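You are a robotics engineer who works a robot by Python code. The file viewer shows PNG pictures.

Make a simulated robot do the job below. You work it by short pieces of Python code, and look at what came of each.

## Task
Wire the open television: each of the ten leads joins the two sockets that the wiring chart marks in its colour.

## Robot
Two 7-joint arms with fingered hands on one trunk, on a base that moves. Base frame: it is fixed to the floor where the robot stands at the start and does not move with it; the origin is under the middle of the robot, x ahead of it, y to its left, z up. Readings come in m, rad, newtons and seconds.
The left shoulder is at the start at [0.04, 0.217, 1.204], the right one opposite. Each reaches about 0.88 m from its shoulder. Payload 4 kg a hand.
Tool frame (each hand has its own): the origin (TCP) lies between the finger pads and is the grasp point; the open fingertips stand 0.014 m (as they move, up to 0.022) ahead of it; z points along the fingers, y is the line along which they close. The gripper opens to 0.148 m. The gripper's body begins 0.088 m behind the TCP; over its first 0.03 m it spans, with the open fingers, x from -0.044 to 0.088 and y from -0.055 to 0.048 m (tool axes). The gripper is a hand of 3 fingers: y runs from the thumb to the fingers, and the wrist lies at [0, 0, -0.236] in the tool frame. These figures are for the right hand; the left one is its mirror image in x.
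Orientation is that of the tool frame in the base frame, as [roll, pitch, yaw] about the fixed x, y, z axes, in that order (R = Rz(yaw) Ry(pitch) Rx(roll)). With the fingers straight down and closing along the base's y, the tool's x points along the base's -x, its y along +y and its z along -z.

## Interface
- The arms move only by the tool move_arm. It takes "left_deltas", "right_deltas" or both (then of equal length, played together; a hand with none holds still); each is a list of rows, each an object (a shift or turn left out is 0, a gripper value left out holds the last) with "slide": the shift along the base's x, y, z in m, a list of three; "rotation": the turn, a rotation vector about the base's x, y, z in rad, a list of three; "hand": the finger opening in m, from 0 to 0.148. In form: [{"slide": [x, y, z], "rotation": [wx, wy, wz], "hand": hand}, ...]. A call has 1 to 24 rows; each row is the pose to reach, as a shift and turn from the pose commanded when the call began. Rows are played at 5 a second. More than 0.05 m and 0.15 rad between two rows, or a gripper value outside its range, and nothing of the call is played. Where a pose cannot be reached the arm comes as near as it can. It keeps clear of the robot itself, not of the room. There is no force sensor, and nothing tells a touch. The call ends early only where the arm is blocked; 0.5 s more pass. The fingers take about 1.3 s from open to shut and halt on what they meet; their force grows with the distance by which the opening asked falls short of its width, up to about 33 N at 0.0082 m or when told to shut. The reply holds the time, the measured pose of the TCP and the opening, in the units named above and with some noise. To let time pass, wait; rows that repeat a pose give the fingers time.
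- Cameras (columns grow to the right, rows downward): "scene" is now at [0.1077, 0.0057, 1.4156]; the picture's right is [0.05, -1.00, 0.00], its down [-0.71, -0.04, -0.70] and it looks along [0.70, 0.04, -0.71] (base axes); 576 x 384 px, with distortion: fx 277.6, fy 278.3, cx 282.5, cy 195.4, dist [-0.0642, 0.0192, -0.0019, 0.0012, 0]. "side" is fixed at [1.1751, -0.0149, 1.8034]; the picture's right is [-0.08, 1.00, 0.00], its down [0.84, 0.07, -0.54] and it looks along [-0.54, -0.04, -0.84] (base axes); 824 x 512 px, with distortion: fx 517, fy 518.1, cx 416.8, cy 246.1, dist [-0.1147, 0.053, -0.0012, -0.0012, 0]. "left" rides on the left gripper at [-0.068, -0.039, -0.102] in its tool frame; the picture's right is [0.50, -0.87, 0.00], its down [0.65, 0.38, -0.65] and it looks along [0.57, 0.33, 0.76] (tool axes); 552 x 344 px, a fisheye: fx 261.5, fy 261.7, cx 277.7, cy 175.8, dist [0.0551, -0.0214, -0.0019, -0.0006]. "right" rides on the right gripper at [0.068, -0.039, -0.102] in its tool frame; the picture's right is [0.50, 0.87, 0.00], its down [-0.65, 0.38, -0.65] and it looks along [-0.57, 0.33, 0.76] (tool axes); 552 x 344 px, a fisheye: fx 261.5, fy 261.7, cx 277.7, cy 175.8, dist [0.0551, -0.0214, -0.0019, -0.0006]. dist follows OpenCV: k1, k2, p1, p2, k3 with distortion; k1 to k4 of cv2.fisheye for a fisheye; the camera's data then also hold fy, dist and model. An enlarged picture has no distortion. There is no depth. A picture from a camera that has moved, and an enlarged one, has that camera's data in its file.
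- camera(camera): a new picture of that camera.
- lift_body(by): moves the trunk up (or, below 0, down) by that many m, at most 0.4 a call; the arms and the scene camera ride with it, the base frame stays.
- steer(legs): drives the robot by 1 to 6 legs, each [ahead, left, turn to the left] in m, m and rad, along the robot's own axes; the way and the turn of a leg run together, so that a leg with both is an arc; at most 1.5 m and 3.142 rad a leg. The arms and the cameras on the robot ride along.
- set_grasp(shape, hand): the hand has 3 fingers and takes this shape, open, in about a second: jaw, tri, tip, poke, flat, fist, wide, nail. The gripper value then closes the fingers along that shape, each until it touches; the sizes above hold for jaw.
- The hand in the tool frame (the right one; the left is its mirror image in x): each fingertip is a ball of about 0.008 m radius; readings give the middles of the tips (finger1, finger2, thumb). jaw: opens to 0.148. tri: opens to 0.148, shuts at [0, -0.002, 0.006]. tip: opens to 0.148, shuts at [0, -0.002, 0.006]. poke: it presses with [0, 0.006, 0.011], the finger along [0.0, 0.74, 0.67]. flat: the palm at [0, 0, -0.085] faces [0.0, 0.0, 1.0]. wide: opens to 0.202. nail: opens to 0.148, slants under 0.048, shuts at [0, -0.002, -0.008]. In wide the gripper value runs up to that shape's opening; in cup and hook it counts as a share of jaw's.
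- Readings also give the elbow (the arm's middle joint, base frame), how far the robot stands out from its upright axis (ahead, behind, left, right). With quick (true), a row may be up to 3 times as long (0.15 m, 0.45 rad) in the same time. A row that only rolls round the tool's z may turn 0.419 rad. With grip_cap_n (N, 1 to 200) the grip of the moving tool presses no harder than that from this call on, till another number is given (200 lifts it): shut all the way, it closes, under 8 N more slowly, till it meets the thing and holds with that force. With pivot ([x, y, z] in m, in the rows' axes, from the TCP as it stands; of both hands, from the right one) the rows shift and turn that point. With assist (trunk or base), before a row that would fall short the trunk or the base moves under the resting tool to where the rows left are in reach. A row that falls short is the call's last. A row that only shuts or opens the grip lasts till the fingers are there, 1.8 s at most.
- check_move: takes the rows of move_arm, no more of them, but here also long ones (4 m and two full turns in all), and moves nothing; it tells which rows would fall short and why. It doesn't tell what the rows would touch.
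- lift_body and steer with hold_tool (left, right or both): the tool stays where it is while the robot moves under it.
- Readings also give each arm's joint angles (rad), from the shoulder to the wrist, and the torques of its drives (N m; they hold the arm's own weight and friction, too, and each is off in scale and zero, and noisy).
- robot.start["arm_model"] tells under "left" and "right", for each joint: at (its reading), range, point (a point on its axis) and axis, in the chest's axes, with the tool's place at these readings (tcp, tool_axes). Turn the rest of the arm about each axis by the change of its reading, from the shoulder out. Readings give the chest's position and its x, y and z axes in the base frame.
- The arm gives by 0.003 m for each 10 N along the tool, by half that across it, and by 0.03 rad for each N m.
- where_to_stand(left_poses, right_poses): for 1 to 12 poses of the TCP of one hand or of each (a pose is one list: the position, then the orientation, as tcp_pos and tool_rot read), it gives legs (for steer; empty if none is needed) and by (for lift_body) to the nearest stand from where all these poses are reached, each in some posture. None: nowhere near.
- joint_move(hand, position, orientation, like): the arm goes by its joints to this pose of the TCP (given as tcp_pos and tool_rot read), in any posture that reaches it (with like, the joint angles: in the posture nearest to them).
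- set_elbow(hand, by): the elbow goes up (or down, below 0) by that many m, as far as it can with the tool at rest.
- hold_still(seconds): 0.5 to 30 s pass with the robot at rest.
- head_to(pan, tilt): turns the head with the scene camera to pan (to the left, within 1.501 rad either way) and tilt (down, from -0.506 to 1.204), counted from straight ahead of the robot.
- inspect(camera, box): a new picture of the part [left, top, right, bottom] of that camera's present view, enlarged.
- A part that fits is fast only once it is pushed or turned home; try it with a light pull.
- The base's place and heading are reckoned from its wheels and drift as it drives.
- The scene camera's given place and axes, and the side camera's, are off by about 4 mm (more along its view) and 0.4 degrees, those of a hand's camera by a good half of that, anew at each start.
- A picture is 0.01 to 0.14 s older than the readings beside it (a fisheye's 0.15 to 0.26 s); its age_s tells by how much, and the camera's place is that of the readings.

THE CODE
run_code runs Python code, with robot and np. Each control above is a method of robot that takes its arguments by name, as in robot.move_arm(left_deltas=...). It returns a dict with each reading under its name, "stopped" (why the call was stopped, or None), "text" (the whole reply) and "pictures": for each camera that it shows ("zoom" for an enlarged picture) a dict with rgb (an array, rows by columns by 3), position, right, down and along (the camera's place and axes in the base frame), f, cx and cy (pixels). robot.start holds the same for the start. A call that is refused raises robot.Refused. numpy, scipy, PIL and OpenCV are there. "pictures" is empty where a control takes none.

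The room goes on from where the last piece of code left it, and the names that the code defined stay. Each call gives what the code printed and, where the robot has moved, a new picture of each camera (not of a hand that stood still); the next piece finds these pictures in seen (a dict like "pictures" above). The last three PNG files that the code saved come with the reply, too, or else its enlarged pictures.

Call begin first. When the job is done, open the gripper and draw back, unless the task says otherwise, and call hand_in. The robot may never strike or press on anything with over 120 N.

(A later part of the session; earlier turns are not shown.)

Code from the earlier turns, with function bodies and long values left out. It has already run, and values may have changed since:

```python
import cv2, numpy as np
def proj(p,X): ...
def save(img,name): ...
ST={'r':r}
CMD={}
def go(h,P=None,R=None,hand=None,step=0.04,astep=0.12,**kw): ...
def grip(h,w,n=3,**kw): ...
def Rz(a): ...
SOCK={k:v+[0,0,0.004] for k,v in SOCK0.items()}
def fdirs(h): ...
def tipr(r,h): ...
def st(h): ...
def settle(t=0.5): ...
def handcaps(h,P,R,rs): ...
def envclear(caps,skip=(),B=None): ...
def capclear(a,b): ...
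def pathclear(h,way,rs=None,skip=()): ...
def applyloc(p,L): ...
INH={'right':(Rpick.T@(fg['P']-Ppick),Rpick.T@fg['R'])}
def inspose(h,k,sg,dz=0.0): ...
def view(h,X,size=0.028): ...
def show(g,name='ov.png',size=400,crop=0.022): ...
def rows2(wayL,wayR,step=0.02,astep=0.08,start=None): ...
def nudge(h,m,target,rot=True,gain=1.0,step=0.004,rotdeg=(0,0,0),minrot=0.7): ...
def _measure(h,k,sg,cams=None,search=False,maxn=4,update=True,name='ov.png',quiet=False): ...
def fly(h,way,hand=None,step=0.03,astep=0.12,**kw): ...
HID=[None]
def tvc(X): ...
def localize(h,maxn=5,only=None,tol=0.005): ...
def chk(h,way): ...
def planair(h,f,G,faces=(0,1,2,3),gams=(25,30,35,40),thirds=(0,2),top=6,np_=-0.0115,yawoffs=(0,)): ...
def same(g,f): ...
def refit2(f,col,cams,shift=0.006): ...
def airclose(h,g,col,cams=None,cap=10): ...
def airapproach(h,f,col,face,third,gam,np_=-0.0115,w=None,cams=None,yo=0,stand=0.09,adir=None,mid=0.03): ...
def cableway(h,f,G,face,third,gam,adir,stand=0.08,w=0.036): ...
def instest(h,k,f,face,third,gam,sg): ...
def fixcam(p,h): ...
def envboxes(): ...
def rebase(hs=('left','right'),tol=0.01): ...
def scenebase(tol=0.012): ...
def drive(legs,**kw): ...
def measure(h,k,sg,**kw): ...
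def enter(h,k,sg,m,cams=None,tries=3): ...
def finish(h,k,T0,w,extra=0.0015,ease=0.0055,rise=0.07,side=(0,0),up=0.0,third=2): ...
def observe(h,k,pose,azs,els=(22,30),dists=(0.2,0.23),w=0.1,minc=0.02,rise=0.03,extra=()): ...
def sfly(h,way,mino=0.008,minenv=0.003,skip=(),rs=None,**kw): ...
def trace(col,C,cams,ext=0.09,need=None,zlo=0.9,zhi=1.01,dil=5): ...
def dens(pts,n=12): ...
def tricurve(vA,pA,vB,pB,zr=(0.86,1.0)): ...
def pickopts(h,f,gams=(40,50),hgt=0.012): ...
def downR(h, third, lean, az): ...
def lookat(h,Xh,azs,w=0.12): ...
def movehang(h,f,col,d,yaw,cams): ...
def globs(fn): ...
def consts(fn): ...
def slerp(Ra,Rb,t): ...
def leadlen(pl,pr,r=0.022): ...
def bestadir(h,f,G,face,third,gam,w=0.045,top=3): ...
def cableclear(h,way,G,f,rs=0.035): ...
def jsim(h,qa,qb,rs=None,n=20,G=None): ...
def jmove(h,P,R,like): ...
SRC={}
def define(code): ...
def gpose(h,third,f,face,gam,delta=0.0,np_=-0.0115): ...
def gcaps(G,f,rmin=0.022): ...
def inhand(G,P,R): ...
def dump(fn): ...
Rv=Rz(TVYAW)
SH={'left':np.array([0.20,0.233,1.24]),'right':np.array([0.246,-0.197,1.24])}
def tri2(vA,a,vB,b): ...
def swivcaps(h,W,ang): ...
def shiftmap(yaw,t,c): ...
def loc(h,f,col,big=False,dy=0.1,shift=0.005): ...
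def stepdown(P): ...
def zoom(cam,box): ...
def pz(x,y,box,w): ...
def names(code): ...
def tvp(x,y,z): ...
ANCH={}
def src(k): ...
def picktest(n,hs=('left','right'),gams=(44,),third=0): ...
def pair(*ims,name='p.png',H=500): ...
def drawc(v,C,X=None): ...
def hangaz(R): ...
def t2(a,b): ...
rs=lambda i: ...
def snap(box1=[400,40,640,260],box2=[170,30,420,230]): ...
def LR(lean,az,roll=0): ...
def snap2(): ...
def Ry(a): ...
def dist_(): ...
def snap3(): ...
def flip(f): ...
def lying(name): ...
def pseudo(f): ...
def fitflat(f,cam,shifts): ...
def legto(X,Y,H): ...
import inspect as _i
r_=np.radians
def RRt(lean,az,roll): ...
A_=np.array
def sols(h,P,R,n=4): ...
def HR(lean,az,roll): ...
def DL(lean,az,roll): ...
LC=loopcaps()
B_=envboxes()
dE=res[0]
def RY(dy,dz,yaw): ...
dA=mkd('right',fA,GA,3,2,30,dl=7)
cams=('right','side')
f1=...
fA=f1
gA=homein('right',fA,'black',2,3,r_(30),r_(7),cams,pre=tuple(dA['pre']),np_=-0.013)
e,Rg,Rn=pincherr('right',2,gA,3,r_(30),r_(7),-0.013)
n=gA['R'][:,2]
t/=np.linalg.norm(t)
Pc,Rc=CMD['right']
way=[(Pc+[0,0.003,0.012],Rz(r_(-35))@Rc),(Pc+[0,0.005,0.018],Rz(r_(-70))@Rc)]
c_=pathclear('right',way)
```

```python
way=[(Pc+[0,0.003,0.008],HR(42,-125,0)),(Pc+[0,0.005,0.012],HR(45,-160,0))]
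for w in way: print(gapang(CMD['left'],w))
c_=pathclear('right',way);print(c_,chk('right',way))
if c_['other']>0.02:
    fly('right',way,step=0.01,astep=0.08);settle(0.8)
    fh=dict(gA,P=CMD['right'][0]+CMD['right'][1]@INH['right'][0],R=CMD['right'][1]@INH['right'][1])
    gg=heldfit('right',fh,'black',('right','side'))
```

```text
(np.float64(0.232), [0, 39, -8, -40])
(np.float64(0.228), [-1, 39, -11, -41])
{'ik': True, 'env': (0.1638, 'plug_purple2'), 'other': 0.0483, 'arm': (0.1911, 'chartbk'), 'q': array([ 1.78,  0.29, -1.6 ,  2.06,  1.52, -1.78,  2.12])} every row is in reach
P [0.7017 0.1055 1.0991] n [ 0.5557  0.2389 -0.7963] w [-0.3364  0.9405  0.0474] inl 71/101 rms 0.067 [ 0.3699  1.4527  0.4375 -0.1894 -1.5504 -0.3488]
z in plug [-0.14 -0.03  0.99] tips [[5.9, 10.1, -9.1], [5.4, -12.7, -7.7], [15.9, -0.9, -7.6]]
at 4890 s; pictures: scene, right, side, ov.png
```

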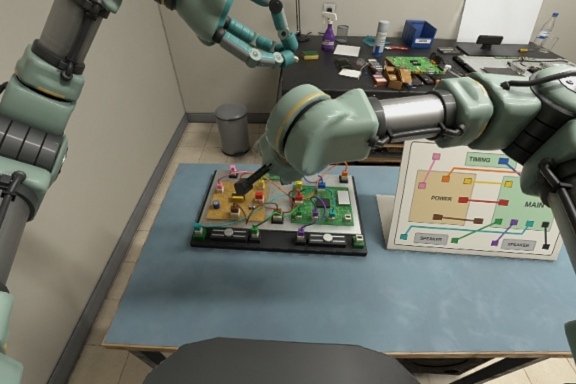

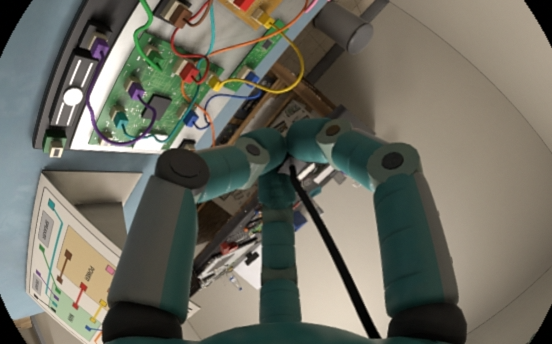

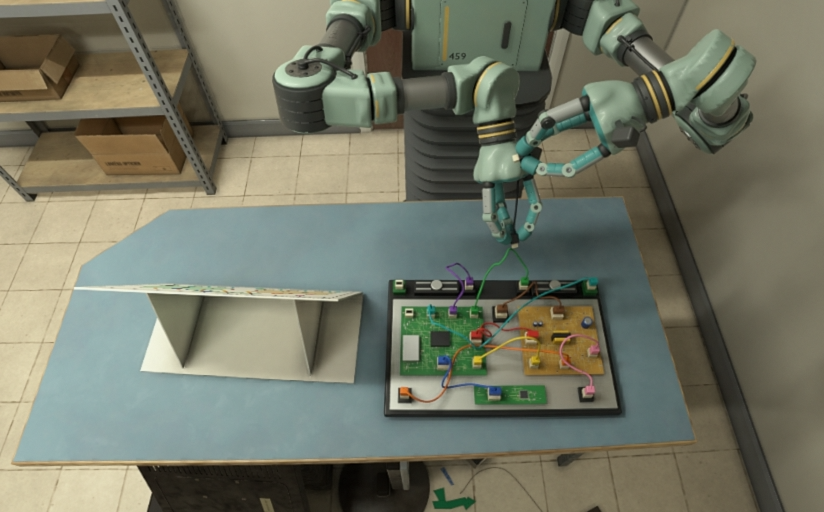

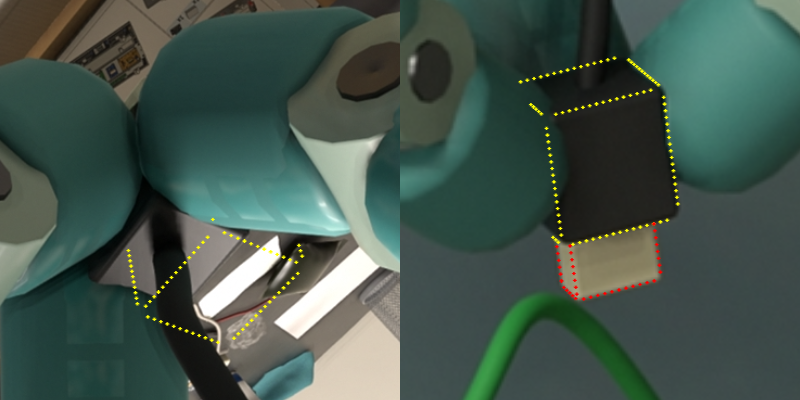

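```python
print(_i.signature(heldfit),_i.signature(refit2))
f0=dict(gA,P=CMD['right'][0]+CMD['right'][1]@INH['right'][0],R=CMD['right'][1]@INH['right'][1])
cs=np.array(seen['side']['position']);u=f0['P']-cs;u/=np.linalg.norm(u);best=[]
for d in (0.005,0.008,0.011):
    g=refit2(dict(f0,P=f0['P']+u*d),'black',('right','side'),shift=0.002);best.append(g)
g=max(best,key=lambda g:g['inl']/g['n']);show(g,size=400)
```

```text
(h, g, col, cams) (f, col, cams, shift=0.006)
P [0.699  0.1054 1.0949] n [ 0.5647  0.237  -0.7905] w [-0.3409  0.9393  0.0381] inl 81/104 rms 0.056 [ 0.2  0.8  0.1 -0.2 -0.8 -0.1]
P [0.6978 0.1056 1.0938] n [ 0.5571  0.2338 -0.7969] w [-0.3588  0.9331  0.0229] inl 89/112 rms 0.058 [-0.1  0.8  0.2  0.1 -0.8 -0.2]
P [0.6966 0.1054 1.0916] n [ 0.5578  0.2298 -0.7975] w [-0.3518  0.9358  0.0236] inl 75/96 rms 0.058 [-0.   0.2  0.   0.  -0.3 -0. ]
at 4890 s; pictures: ov.png
```

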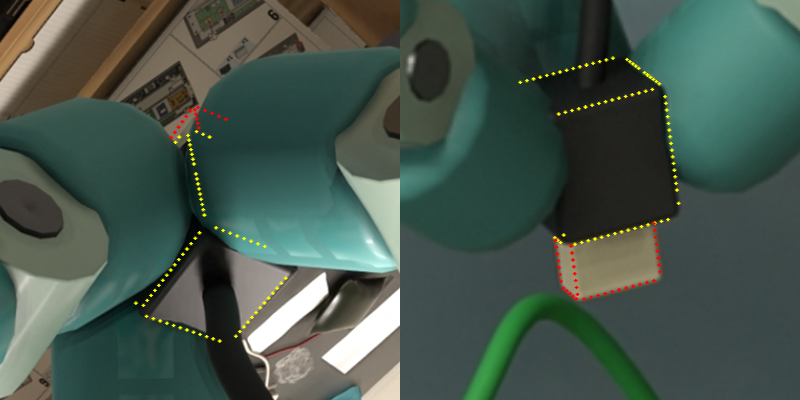

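```python
gg=heldfit('right',g,'black',('right','side'))
insinfo('right','black1')
tgR=inspose('right','black1',-1,0.013);rsR=tipr(ST['r'],'right')
for dz in (0.008,0,-0.013):
    p=(tgR[0]+[0,0,dz],tgR[1]);hc=handcaps('right',*p,rsR)
    print(dz,envclear(hc[9:],B=B_),envclear(hc[:9],B=B_,skip=('black1',)),round(capclear(hc,LC),3),np.round(hc[12][0],3))
```

```text
P [0.6979 0.1057 1.0938] n [ 0.556   0.233  -0.7979] w [-0.3575  0.9336  0.0236] inl 83/106 rms 0.055 [-0.0474  0.7799  0.2048  0.0451 -0.7783 -0.2017]
z in plug [-0.14 -0.03  0.99] tips [[-1.1, 9.4, -11.2], [-0.8, -13.5, -9.7], [9.3, -1.3, -9.6]]
right black1 sg 1 third az -175 gap az 4 (0.0018, 'plug_teal1') {'green': 0.069, 'purple': 0.013, 'brown': 0.128, 'red': 0.089, 'yellow': 0.116, 'blue': 0.085, 'orange': 0.092, 'teal': 0.004, 'pink': 0.243} (array([ 1.3 ,  0.49, -1.37,  1.56,  1.82, -1.93,  1.66]), 0.89)
right black1 sg -1 third az 4 gap az -175 (0.0016, 'plug_teal1') {'green': 0.079, 'purple': 0.041, 'brown': 0.136, 'red': 0.102, 'yellow': 0.126, 'blue': 0.072, 'orange': 0.097, 'teal': 0.008, 'pink': 0.252} (array([ 1.4 ,  0.37, -1.48,  1.14,  2.17, -1.97, -1.73]), 0.69)
0.008 (-0.0027, 'chart') (0.0164, 'plug_teal1') 0.016 [ 0.811 -0.139  1.032]
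0 (0.0003, 'chart') (0.0106, 'plug_teal1') 0.012 [ 0.811 -0.139  1.024]
-0.013 (0.0058, 'chart') (0.0016, 'plug_teal1') 0.008 [ 0.811 -0.139  1.011]
at 4890 s; pictures: ov.png
```

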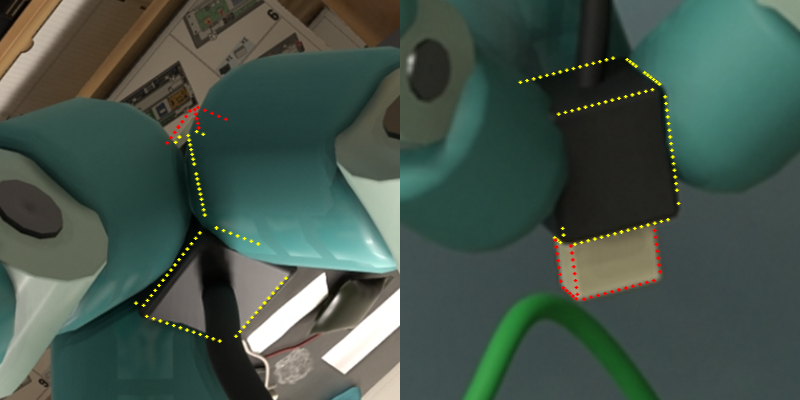

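```python
wl=[(A_([0.68,0.10,1.285]),DL(62,100,5)),(A_([0.645,0.10,1.26]),DL(60,100,30)),(A_([0.60,0.10,1.21]),DL(55,102,65)),(A_([0.582,0.085,1.16]),DL(50,105,88)),(A_([0.577,0.07,1.125]),DL(45,110,100))]
wr=[(A_([0.695,0.105,1.11]),HR(52,-135,0)),(A_([0.73,0.10,1.12]),HR(58,-105,-15)),(A_([0.755,0.09,1.14]),HR(55,-90,-60)),(A_([0.755,0.09,1.15]),HR(48,-85,-68)),(A_([0.752,0.08,1.155]),HR(40,-76,-70))]
for a,b in zip(wl,wr): print(gapang(a,b))
print(armok('left',wl),armok('right',wr))
ok=run2([dict(left=wl,right=wr)],step=0.01);print(ok)
print(tipsin('left'),tipsin('right'))
snap([400,100,640,320],[170,60,420,230])
```

```text
(np.float64(0.21), [0, 42, -16, -31])
(np.float64(0.205), [15, 48, -23, -15])
(np.float64(0.214), [26, 42, 2, 6])
(np.float64(0.21), [21, 23, -7, 14])
(np.float64(0.217), [22, 11, -8, 26])
[ 1.3341  0.64   -0.9756  2.2334 -2.0758  1.5197 -1.9477] [ 1.6113  0.2886 -1.1839  1.0193  2.5543 -1.8483 -1.5662]
{'env': (0.1008, 'chart'), 'hands': 0.0536, 'dist': 0.185, 'arm': (0.122, 'chart'), 'body': 0.17, 'ikleft': True, 'ikright': True, 'L': 0.227, 'th': 52, 'loops': 0.102}
left tcp [0.5771, 0.0693, 1.1244] q [1.34, 0.642, -0.979, 2.253, -2.077, 1.513, -1.922] elbow [0.4659, 0.4701, 1.1657] w 0.0069 tips r [0.0139 0.013  0.0047]
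right tcp [0.7517, 0.0805, 1.1554] q [1.593, 0.29, -1.134, 1.049, 2.529, -1.878, -1.524] elbow [0.5791, -0.233, 1.2391] w 0.0074 tips r [0.0129 0.0131 0.004 ]
True
[[ -0.7 -12.4 -11.3]
 [ -0.3  12.7 -11.7]
 [  8.7   0.6  -9.1]] [[ -1.6  10.5  -9.8]
 [ -0.8 -13.5  -9.7]
 [  7.8  -0.9  -9.6]]
at 4901 s; pictures: scene, right, left, side, 10401_zoom.png, 10402_zoom.png
```

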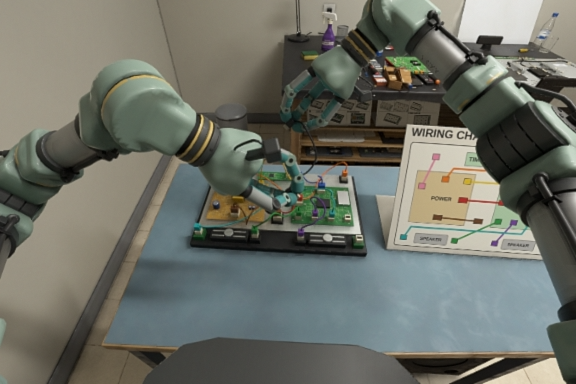

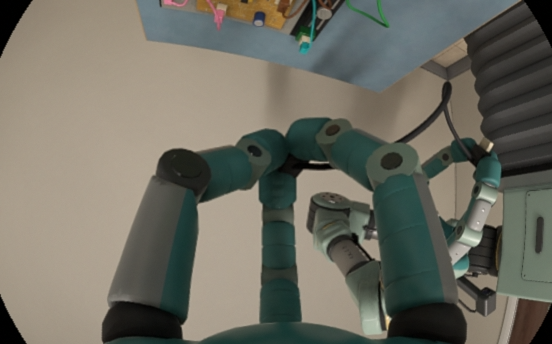

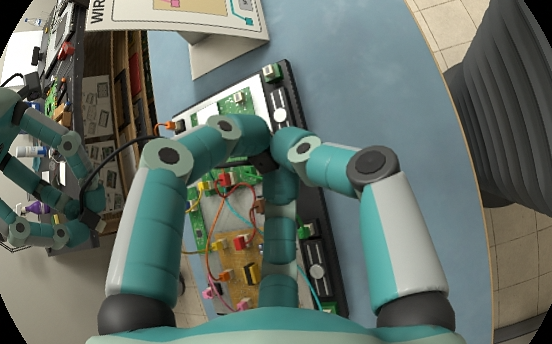

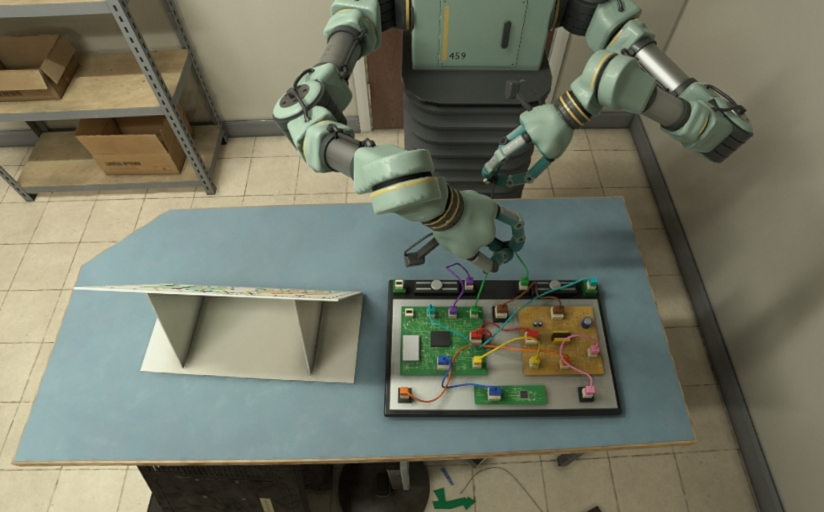

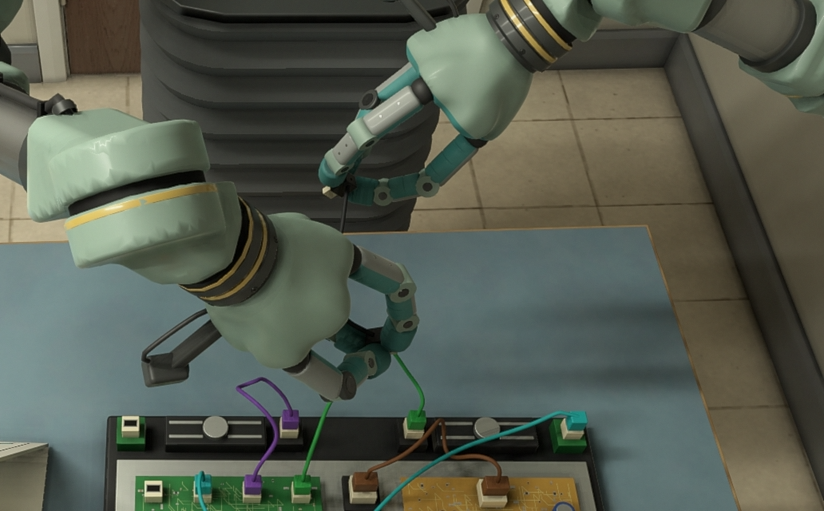

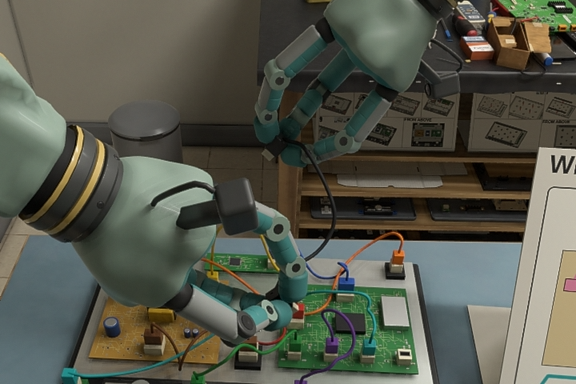

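```python
setsh();print(SH)
tgR=inspose('right','black1',-1,0.013)
Rc=CMD['right'][1];Rt=Rz(r_(22))@tgR[1];Rl=CMD['left'][1]
wr=[(tvp(79,-55,1110),rotpath(Rc,Rt,0.3)),(tvp(75,-92,1060),rotpath(Rc,Rt,0.65)),(tvp(70,-135,1008),rotpath(Rc,Rt,1.0)),RY(0.012,0.045,22),RY(0.002,0.018,16)]
wl=[(tvp(-84,-70,1080),rotpath(Rl,dE['R'],0.25)),(tvp(-76,-114,1040),rotpath(Rl,dE['R'],0.5)),(tvp(-66,-161,1003),rotpath(Rl,dE['R'],0.75)),(tvp(-57,-207,969),dE['R']),(tvp(-55,-209,946),dE['R'])]
for a,b in zip(wl,wr): print(tvc(a[0]).round(),tvc(b[0]).round(),gapang(a,b))
rows=rows2(wl,wr,step=0.012,astep=0.08);print(len(rows));print(ev(rows,skip=('black1',)))
print(armok('right',wr+[tgR,RY(0,-0.02,0)]))
```

```text
{'left': array([0.1834, 0.2451, 1.2202]), 'right': array([ 0.2204, -0.1864,  1.22  ])}
[ -84.  -70. 1080.] [  79.  -55. 1110.] (np.float64(0.201), [14, 7, -1, 23])
[ -76. -114. 1040.] [  75.  -92. 1060.] (np.float64(0.188), [5, 9, 11, 19])
[ -66. -161. 1003.] [  70. -135. 1008.] (np.float64(0.174), [-4, 13, 23, 12])
[ -57. -207.  969.] [  68. -162.  968.] (np.float64(0.165), [-19, 10, 10, 8])
[ -55. -209.  946.] [  68. -172.  941.] (np.float64(0.161), [-18, 14, 8, 6])
26
{'env': (0.021, 'chart'), 'hands': 0.06, 'dist': 0.166, 'arm': (0.0619, 'chart'), 'body': 0.116, 'ikleft': True, 'qleft': array([ 1.12,  0.17, -1.41,  1.9 , -2.76,  1.3 , -1.88]), 'ikright': True, 'qright': array([ 1.38,  0.34, -1.34,  1.15,  2.2 , -2.19, -1.86]), 'L': 0.214, 'th': 27, 'loops': 0.025}
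[ 1.3213  0.3574 -1.3476  1.1341  2.1131 -2.0595 -1.6901]
at 4901 s; pictures: none, as the robot has not moved
```

```python
ok=run2([dict(left=wl,right=wr)],step=0.01);print(ok)
print(tipsin('left'),tipsin('right'))
v1=zoom('scene',[325,125,425,235]);v2=zoom('left',[160,150,300,300]);pair(v1['rgb'],v2['rgb'],H=480,name='a.png')
INH0=dict(INH)
m=_measure('right','black1',-1,search=True)
```

```text
{'env': (0.021, 'chart'), 'hands': 0.06, 'dist': 0.167, 'arm': (0.0619, 'chart'), 'body': 0.116, 'ikleft': True, 'ikright': True, 'L': 0.215, 'th': 27, 'loops': 0.025}
left tcp [0.6259, -0.1104, 0.9466] q [1.159, 0.171, -1.417, 1.93, -2.751, 1.318, -1.845] elbow [0.5148, 0.3061, 1.0639] w 0.0066 tips r [0.0139 0.013  0.0051]
right tcp [0.7462, -0.0645, 0.9405] q [1.426, 0.36, -1.384, 1.178, 2.251, -2.176, -1.848] elbow [0.5775, -0.2549, 1.1665] w 0.0074 tips r [0.0129 0.0131 0.004 ]
True
[[ -0.7 -12.4 -11.3]
 [ -0.3  12.7 -11.7]
 [  9.4   0.5 -10.7]] [[ -1.6  10.5  -9.8]
 [ -0.8 -13.5  -9.7]
 [  7.8  -0.9  -9.6]]
P [ 0.7375 -0.0689  0.9259] n [-0.031   0.0414 -0.9987] w [ 0.3199 -0.9462 -0.0493] inl 80/87 rms 0.054 [-0.0373 -0.0976 -0.0252  0.0267  0.0975  0.0238]
tip [-4.22 -0.11 22.1 ] rot [ 2.7  1.3 14.3] inl 80/87 offs 0.1 in hand [-4.37  0.63 -0.62] [ 2.5  1.3 -2.1] creep 0.5 [4, 3]
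at 4909 s; pictures: scene, right, left, side, a.png, ov.png
```

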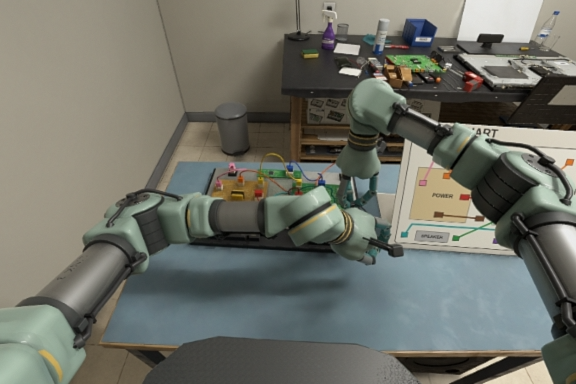

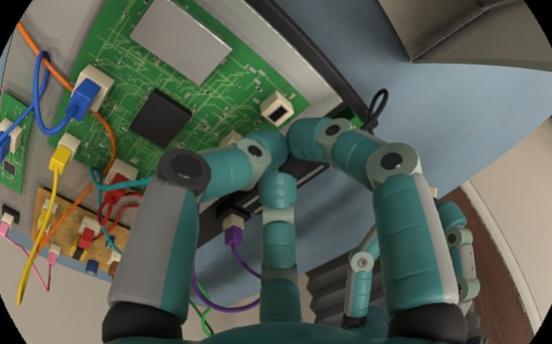

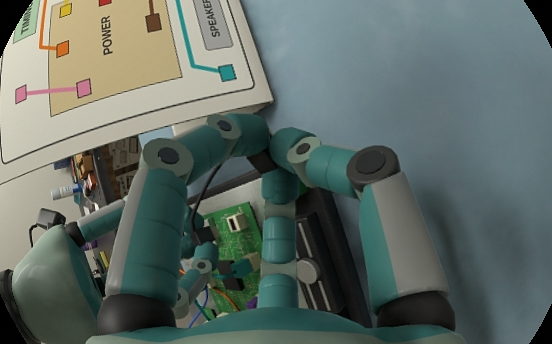

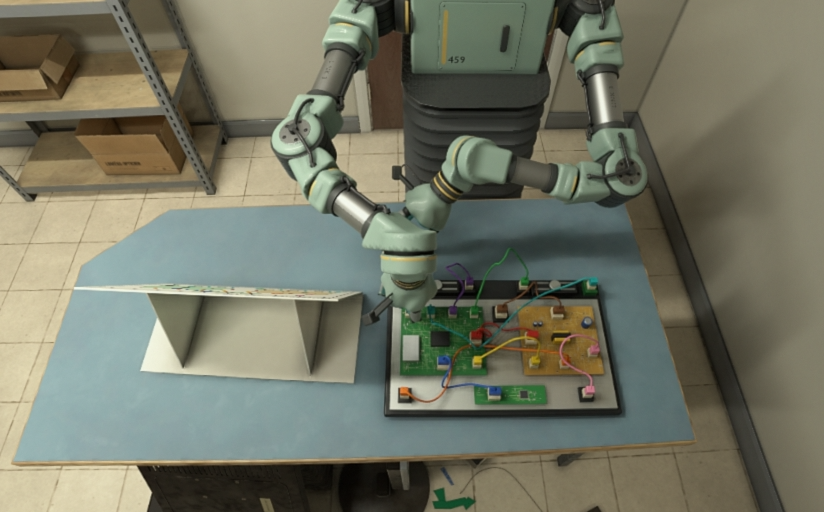

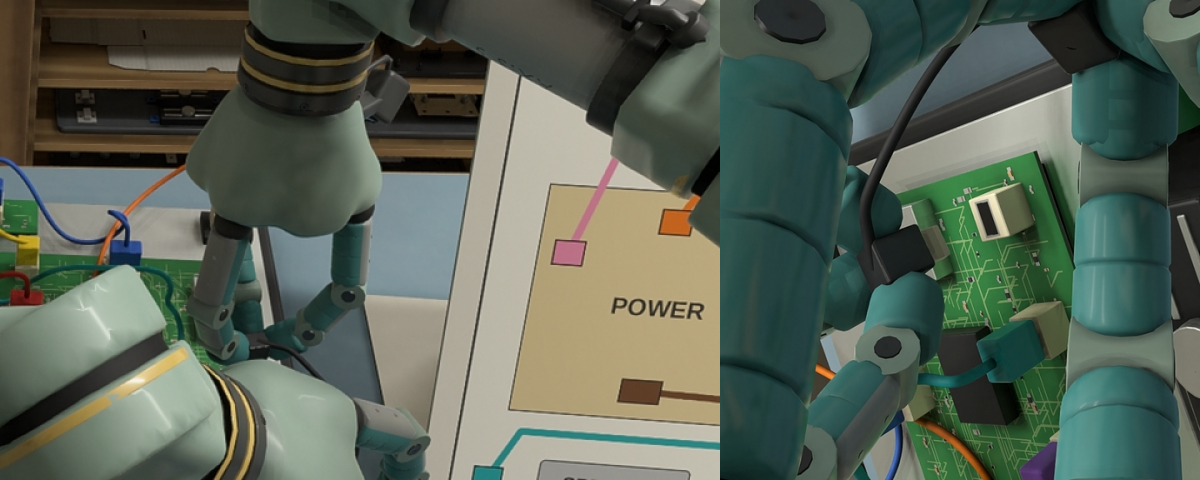

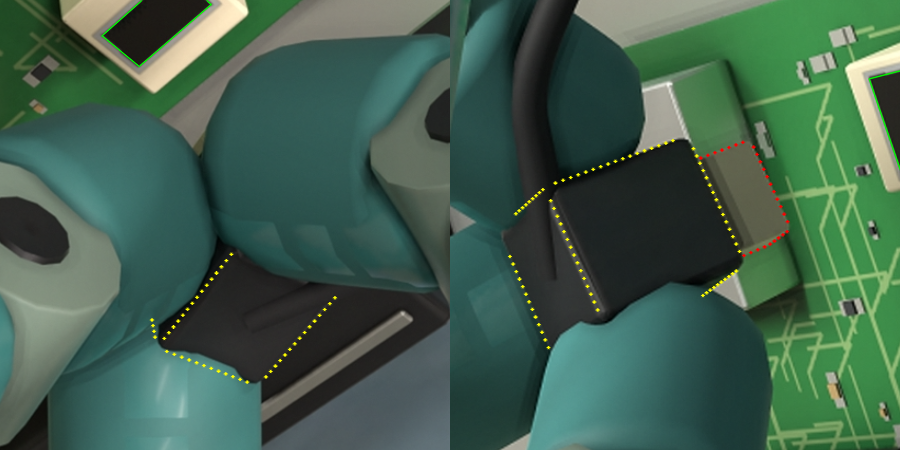

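```python
print(tipsin('right'))
m=_measure('right','black1',-1)
print(tipsin('right'))
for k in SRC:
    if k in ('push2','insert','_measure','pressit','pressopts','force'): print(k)
src('push2')
v1=zoom('left',[180,215,230,262]);v2=zoom('right',[262,125,322,185]);pair(v1['rgb'],v2['rgb'],H=480,name='a.png')
```

```text
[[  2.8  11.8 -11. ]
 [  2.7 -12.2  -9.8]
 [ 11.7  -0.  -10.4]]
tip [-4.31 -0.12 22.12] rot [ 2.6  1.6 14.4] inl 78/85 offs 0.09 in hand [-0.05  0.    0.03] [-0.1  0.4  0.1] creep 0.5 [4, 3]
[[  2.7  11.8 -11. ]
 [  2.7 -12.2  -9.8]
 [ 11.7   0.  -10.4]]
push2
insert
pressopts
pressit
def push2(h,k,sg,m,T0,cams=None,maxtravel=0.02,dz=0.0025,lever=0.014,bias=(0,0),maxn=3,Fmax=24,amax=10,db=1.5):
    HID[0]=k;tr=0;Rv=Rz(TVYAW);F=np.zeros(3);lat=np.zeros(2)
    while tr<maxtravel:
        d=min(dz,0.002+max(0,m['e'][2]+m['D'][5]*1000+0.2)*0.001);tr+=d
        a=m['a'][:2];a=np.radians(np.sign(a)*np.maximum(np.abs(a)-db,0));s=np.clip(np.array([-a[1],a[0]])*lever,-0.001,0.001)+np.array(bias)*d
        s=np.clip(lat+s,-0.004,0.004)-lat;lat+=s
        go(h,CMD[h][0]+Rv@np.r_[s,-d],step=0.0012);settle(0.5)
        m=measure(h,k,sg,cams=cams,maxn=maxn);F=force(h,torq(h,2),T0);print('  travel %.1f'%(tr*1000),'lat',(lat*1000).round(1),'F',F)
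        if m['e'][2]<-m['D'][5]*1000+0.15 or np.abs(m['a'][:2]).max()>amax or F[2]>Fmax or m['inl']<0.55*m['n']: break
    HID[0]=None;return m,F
at 4909 s; pictures: ov.png, a.png
```

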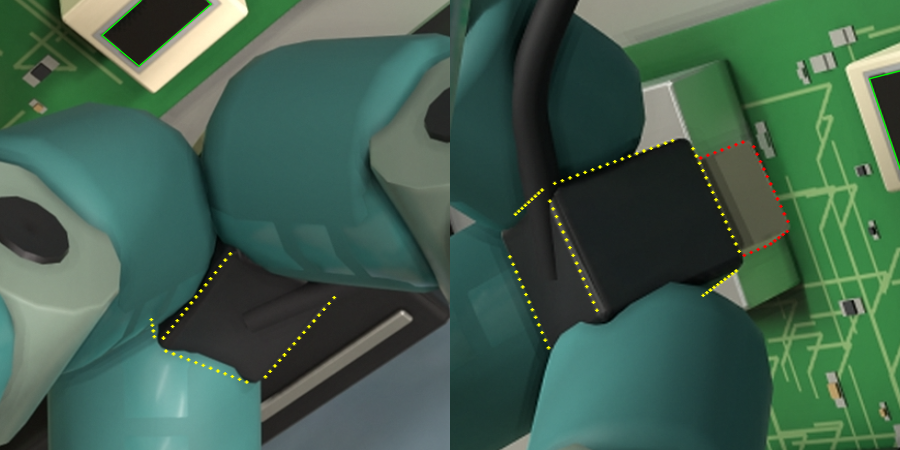

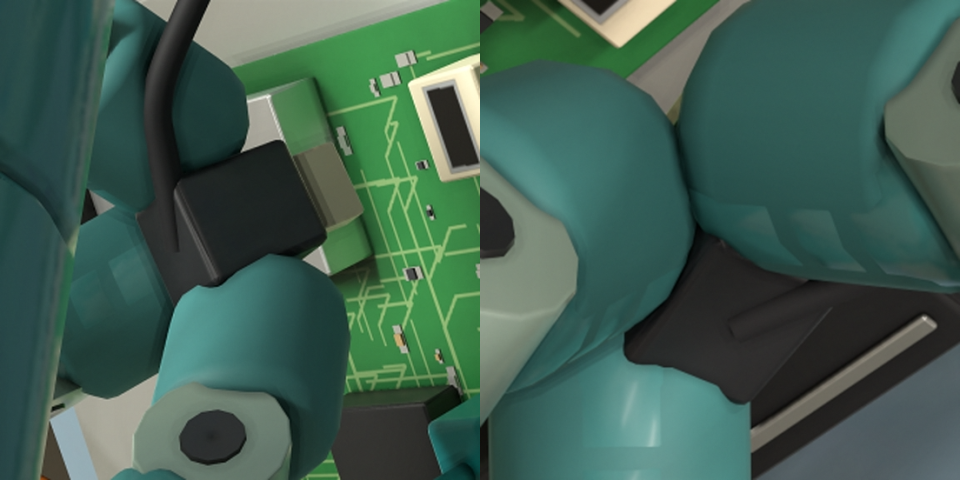

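```python
for n in ['measure','_measure','enter','align','camfix','landmarks','corrview']:
    try: src(n)
    except Exception as e: print(n,'ERR')
print([k for k in SRC][:200])
import dis
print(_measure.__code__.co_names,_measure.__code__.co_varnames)
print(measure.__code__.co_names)
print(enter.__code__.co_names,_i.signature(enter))
```

```text
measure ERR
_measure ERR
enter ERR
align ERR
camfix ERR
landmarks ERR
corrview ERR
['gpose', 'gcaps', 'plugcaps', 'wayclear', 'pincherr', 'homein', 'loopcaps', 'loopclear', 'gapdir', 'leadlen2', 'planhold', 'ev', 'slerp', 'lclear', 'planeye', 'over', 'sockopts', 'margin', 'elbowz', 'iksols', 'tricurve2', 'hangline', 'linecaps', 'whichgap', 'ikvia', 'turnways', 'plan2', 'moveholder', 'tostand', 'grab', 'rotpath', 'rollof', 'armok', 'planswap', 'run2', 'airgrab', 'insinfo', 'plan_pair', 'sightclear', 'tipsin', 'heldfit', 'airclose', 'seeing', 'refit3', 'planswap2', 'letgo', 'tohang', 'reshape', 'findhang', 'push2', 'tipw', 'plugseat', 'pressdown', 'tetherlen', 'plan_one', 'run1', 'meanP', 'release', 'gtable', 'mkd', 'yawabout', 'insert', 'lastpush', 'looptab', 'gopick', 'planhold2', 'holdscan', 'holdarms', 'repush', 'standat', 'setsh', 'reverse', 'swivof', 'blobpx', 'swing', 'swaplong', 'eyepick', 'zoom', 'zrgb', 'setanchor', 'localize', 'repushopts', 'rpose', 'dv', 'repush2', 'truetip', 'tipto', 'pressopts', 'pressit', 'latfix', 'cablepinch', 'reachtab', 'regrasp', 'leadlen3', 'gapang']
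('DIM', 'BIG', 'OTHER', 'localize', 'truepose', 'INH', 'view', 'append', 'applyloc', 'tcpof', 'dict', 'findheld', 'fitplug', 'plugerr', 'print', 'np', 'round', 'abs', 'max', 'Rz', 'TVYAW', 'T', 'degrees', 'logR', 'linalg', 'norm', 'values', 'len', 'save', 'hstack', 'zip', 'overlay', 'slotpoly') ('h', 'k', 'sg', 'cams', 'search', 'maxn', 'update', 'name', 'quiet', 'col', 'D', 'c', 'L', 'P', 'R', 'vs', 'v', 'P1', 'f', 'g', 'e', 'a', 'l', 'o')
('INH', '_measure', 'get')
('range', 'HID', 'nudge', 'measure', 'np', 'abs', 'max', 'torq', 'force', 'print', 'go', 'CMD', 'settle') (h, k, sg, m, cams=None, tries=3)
at 4909 s; pictures: none, as the robot has not moved
```

```python
src('localize');src('setanchor')
s=SRC['localize'];print(len(s))
import io,contextlib
b=io.StringIO()
with contextlib.redirect_stdout(b): dis.dis(_measure)
L=b.getvalue().splitlines();print('\n'.join(l.strip()[:70] for l in L[:10]))
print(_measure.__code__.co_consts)
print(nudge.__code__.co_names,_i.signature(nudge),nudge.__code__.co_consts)
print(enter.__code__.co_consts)
```

```text
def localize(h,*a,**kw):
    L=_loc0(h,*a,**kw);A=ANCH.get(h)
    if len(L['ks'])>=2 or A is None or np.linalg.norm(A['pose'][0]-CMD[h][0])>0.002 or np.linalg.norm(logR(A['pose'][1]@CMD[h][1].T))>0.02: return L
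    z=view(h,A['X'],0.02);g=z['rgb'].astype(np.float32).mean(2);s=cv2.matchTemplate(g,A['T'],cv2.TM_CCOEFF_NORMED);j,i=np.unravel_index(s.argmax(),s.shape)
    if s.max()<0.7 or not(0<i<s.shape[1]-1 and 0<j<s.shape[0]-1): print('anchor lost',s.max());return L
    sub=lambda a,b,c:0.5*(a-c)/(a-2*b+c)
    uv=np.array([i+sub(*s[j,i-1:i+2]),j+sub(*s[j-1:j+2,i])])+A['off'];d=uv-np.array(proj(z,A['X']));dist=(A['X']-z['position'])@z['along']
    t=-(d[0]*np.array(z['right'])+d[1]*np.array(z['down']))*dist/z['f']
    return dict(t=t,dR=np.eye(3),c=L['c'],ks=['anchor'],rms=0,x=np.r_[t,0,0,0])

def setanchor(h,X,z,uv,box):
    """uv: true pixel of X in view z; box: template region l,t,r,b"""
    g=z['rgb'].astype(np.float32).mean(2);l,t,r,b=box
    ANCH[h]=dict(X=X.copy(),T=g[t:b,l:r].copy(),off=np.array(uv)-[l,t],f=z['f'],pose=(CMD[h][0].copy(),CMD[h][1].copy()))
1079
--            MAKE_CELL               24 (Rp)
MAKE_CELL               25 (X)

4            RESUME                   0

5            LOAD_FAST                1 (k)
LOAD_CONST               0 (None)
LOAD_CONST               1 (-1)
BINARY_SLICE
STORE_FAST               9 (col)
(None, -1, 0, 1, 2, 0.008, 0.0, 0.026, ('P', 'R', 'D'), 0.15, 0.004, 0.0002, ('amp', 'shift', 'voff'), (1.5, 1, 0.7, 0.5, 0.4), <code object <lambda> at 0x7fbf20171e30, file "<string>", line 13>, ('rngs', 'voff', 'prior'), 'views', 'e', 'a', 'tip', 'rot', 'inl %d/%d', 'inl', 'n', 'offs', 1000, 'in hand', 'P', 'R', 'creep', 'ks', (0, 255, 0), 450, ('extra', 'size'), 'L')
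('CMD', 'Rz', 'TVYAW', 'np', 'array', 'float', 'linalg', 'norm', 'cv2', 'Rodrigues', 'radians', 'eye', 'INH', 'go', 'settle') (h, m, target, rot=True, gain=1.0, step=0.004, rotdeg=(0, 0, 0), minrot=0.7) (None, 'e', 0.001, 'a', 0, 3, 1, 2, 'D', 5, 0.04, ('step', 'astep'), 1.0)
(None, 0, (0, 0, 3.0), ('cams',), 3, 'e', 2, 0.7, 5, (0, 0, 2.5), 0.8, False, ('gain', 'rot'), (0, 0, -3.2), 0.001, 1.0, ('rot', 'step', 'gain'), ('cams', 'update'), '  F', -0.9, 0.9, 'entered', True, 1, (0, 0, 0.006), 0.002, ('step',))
at 4909 s; pictures: none, as the robot has not moved
```

```python
tgR=inspose('right','black1',-1,0.013)
way=[(tgR[0]+[0,0,0.009],Rz(r_(6))@tgR[1]),(tgR[0]+[0,0,0.001],tgR[1])]
hc=handcaps('right',*way[-1],tipr(ST['r'],'right'));print(envclear(hc[9:],B=B_),np.round(hc[12][0],3),chk('right',way))
fly('right',way[:1],step=0.004,astep=0.03);settle(0.5)
v0=zoom('scene',[335,115,425,200])
fly('right',way[1:],step=0.004,astep=0.03);settle(0.8);st('right')
v1=zoom('scene',[335,115,425,200]);v2=zoom('side',[320,270,420,350])
XA=SOCK['black1']+Rv@A_([-0.014,0,-0.016]);zA=view('left',XA,0.02);print(zA['rgb'].shape)
pair(v1['rgb'],v2['rgb'],H=420,name='a.png');save(zA['rgb'],'b.png')
m=_measure('right','black1',-1,search=True)
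```

```text
(0.0051, 'chart') [ 0.815 -0.133  1.031] every row is in reach
right tcp [0.7496, -0.0678, 0.9246] q [1.417, 0.361, -1.426, 1.18, 2.194, -2.1, -1.641] elbow [0.5769, -0.2559, 1.1606] w 0.0074 tips r [0.0129 0.0131 0.004 ]
(552, 552, 3)
P [ 0.741  -0.0694  0.9091] n [ 0.0224  0.0059 -0.9999] w [ 0.0789 -0.997  -0.0046] inl 75/92 rms 0.046 [-0.0318 -0.0866 -0.042   0.0321  0.0865  0.0423]
tip [-0.36 -1.15  5.27] rot [ 0.3 -1.3  0.1] inl 75/92 offs 0.09 in hand [ 0.28 -0.1   0.07] [ 0.2 -1.4 -0. ] creep 1.4 [4, 2]
at 4913 s; pictures: scene, right, side, a.png, b.png, ov.png
```

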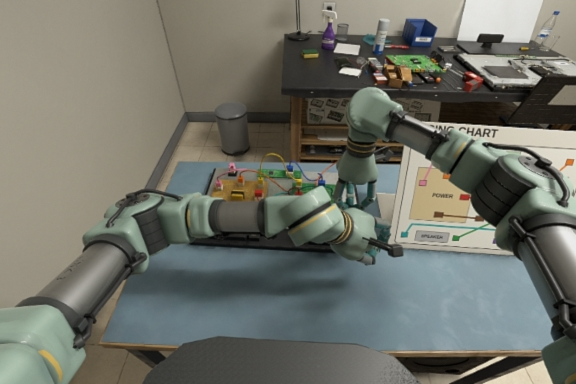

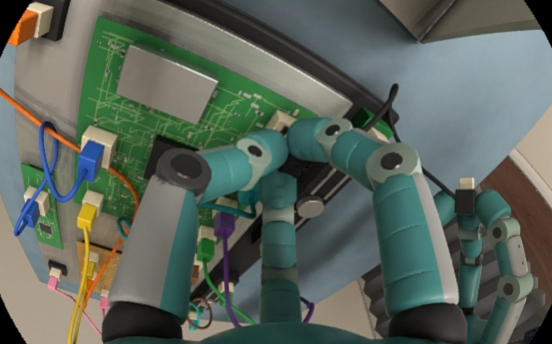

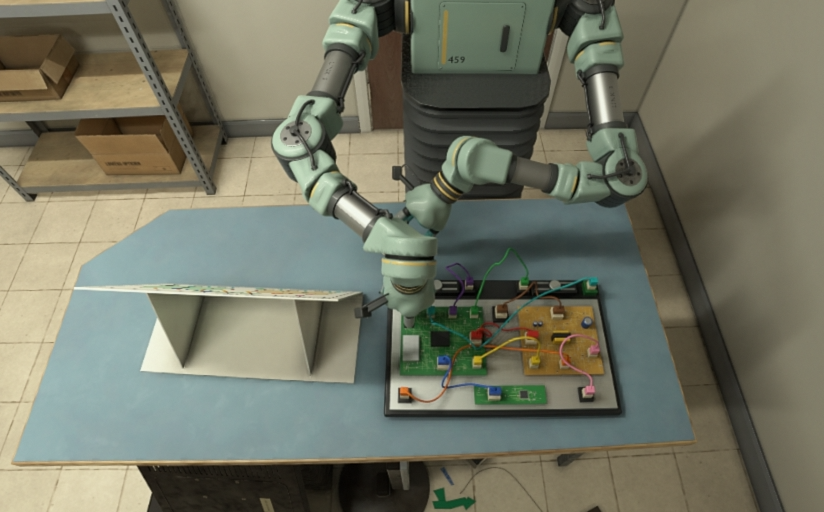

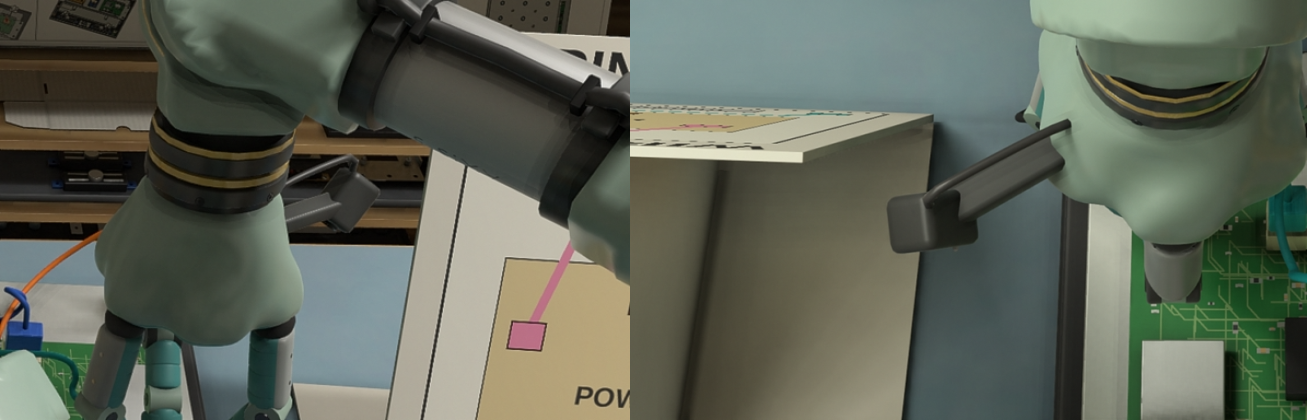

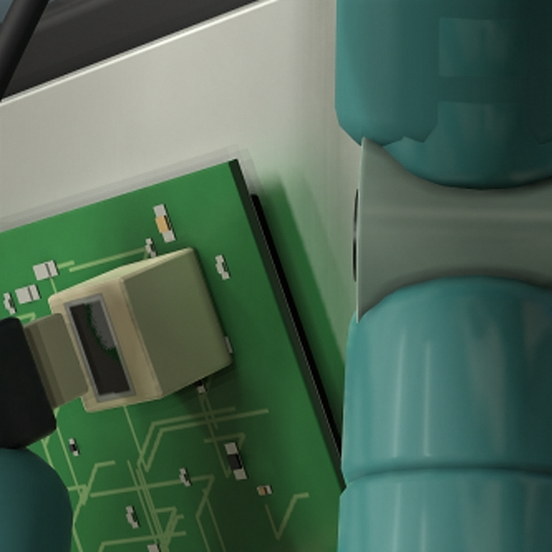

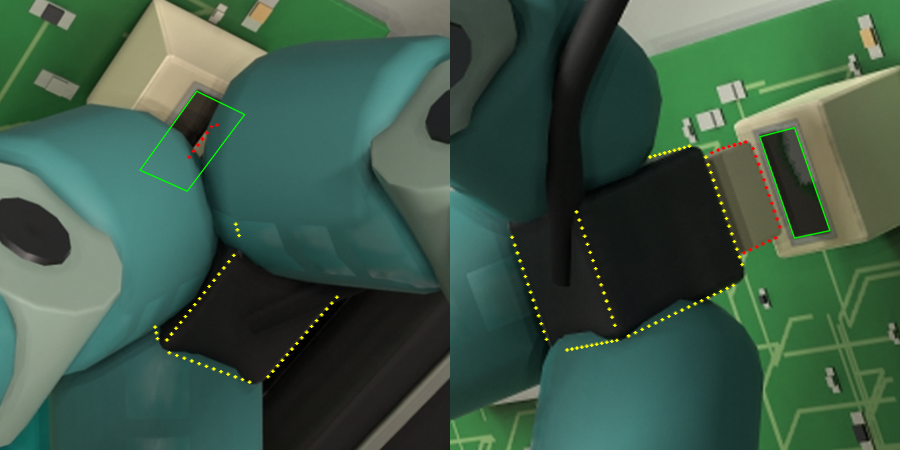

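```python
ANCH.pop('left',None)
L=localize('left');print(L['ks'],L['t']*1000)
zA=view('left',XA,0.02);zc=applyloc(zA,L);uv=np.array(proj(zc,XA));print(uv,proj(zA,XA))
setanchor('left',XA,zA,uv,(150,150,290,385))
HID[0]='black1';L2=localize('left');HID[0]=None;print(L2['ks'],L2['t']*1000)
for i in range(2):
    nudge('right',m,(0,0,3.0));m=measure('right','black1',-1)
    if np.abs(m['e'][:2]).max()<0.3: break
```

```text
['black1', (88, -155)] [ 0.4605 -0.634  -0.0287]
[267.9703 286.3713] [265.2646 281.0695]
['black1', (88, -155)] [ 0.4599 -0.6344 -0.0273]
tip [-0.55 -0.15  2.48] rot [ 0.1  0.1 -0.2] inl 70/92 offs 0.08 in hand [ 0.05 -0.05  0.02] [ 0.3 -0.1 -0.3] creep 1.3 [4, 1]
tip [-0.26 -0.77  2.91] rot [-0.1  0.9 -0.2] inl 76/91 offs 0.07 in hand [-0.14  0.    0.05] [-0.2  0.9  0.1] creep 1.0 [4, 1]
at 4916 s; pictures: scene, side, ov.png
```

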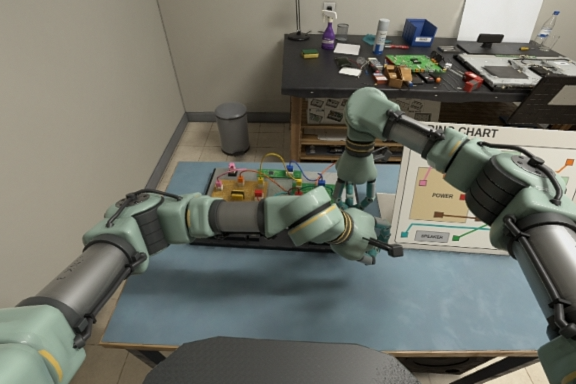

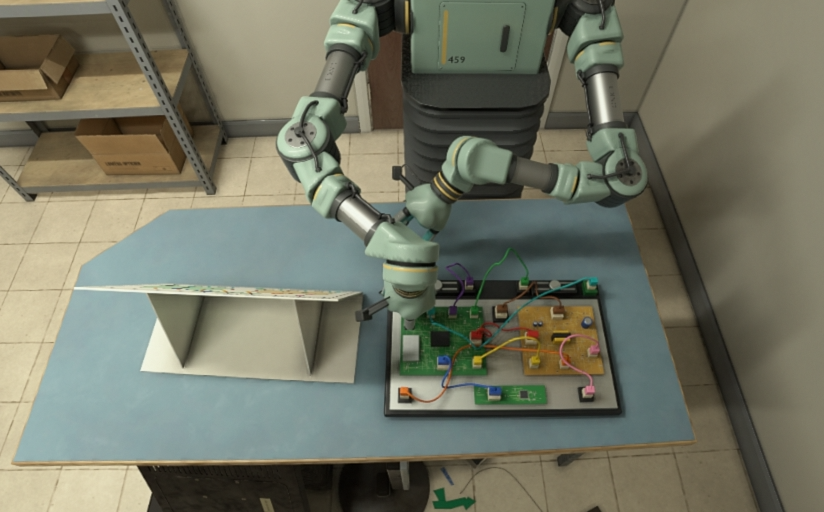

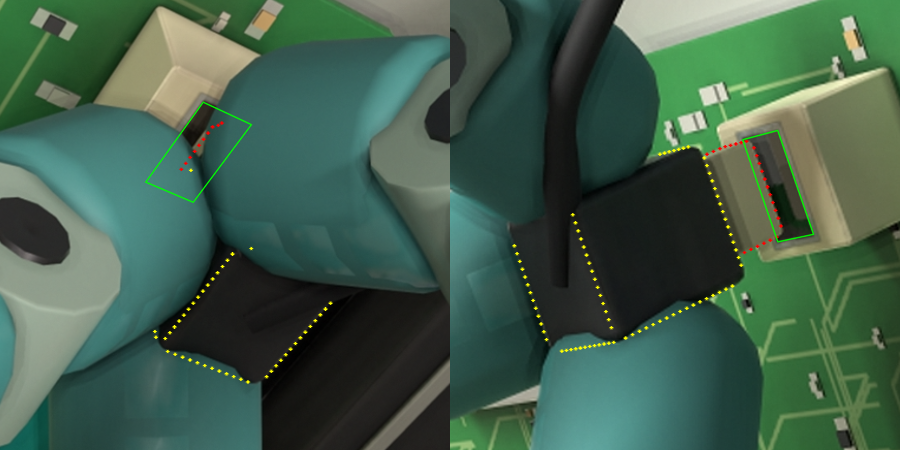

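```python
m,T0,ok=enter('right','black1',-1,m,tries=2);print(ok,tipsin('right'))
```

```text
tip [0.21 0.42 3.54] rot [-0.2 -0.   0.3] inl 73/89 offs 0.08 in hand [-0.02  0.02  0.12] [-0.2  0.   0.5] creep 1.7 [4, 2]
tip [ 0.25 -0.39 -1.77] rot [-0.6 -0.2  0.2] inl 54/74 offs 0.12 in hand [-0.47 -0.2   0.29] [-0.4 -0.3 -0.2] creep 0.7 [4, 1]
  F [1.2 0.1 3.6]
entered
True [[  4.1  10.4 -10.9]
 [  3.1 -12.8 -11.1]
 [ 11.6  -0.  -10.1]]
at 4923 s; pictures: scene, right, side, ov.png
```

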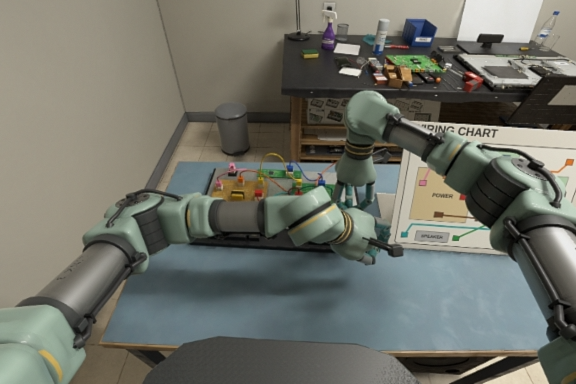

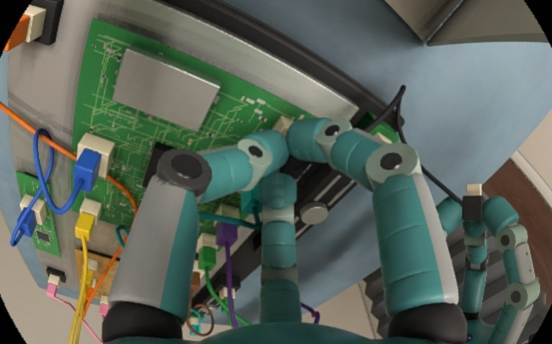

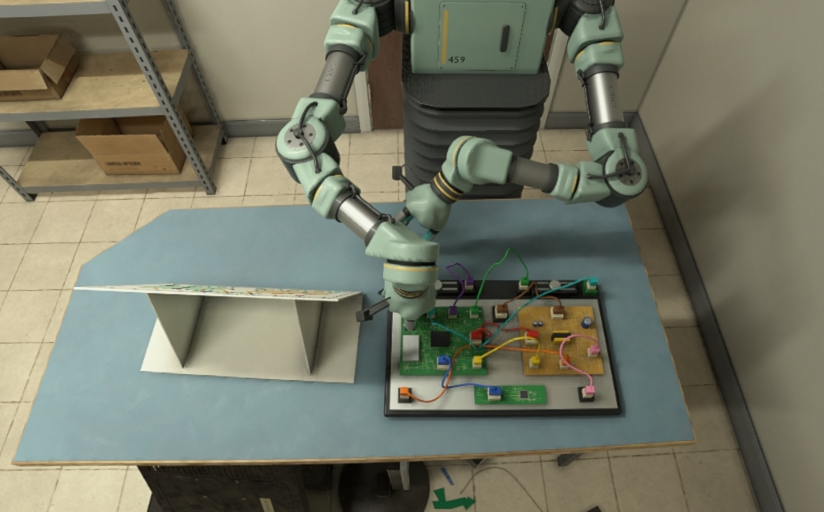

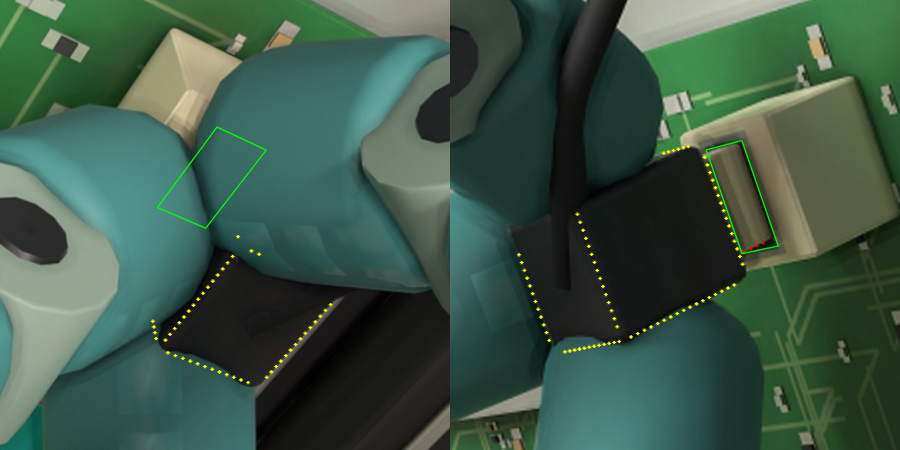

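```python
grip('right',0.0,n=2,grip_cap_n=11);print(tipsin('right').tolist())
for i in range(3):
    m,F=push2('right','black1',-1,m,T0,maxtravel=0.0019,dz=0.002,Fmax=20);t_=tipsin('right');print(t_.tolist())
    if t_[:2,0].max()>5.2 or F[2]>11 or m['e'][2]<-7.8: break
```

```text
[[4.1, 10.4, -10.9], [2.7, -11.4, -10.9], [11.1, -0.2, -10.7]]
tip [ 0.19 -0.26 -2.13] rot [-2.3 -0.3  0.7] inl 62/78 offs 0.05 in hand [-0.48 -0.24  0.72] [-2.1 -0.3  0.4] creep 1.6 [3, 1]
  travel 2.0 lat [0. 0.] F [1.2 0.2 6.1]
[[4.7, 10.6, -10.7], [3.3, -11.2, -10.6], [11.7, -0.0, -10.0]]
tip [ 0.31 -0.3  -2.24] rot [-2.7 -0.   0.5] inl 59/75 offs 0.06 in hand [-0.11 -0.    0.3 ] [-0.5  0.3 -0.2] creep 1.9 [3, 1]
  travel 2.0 lat [ 0.  -0.2] F [1.  0.4 7.5]
[[4.8, 10.6, -10.3], [3.7, -12.1, -9.1], [11.7, -0.0, -9.7]]
tip [ 0.33 -0.2  -3.61] rot [-2.6  1.6  0.7] inl 66/75 offs 0.03 in hand [-0.28  0.12  0.29] [0.1 1.7 0.2] creep 0.6 [3, 1]
  travel 2.0 lat [ 0.  -0.3] F [1.3 0.5 8.7]
[[4.7, 10.7, -10.2], [3.8, -12.0, -8.9], [11.7, 0.1, -9.8]]
at 4930 s; pictures: scene, side, ov.png
```

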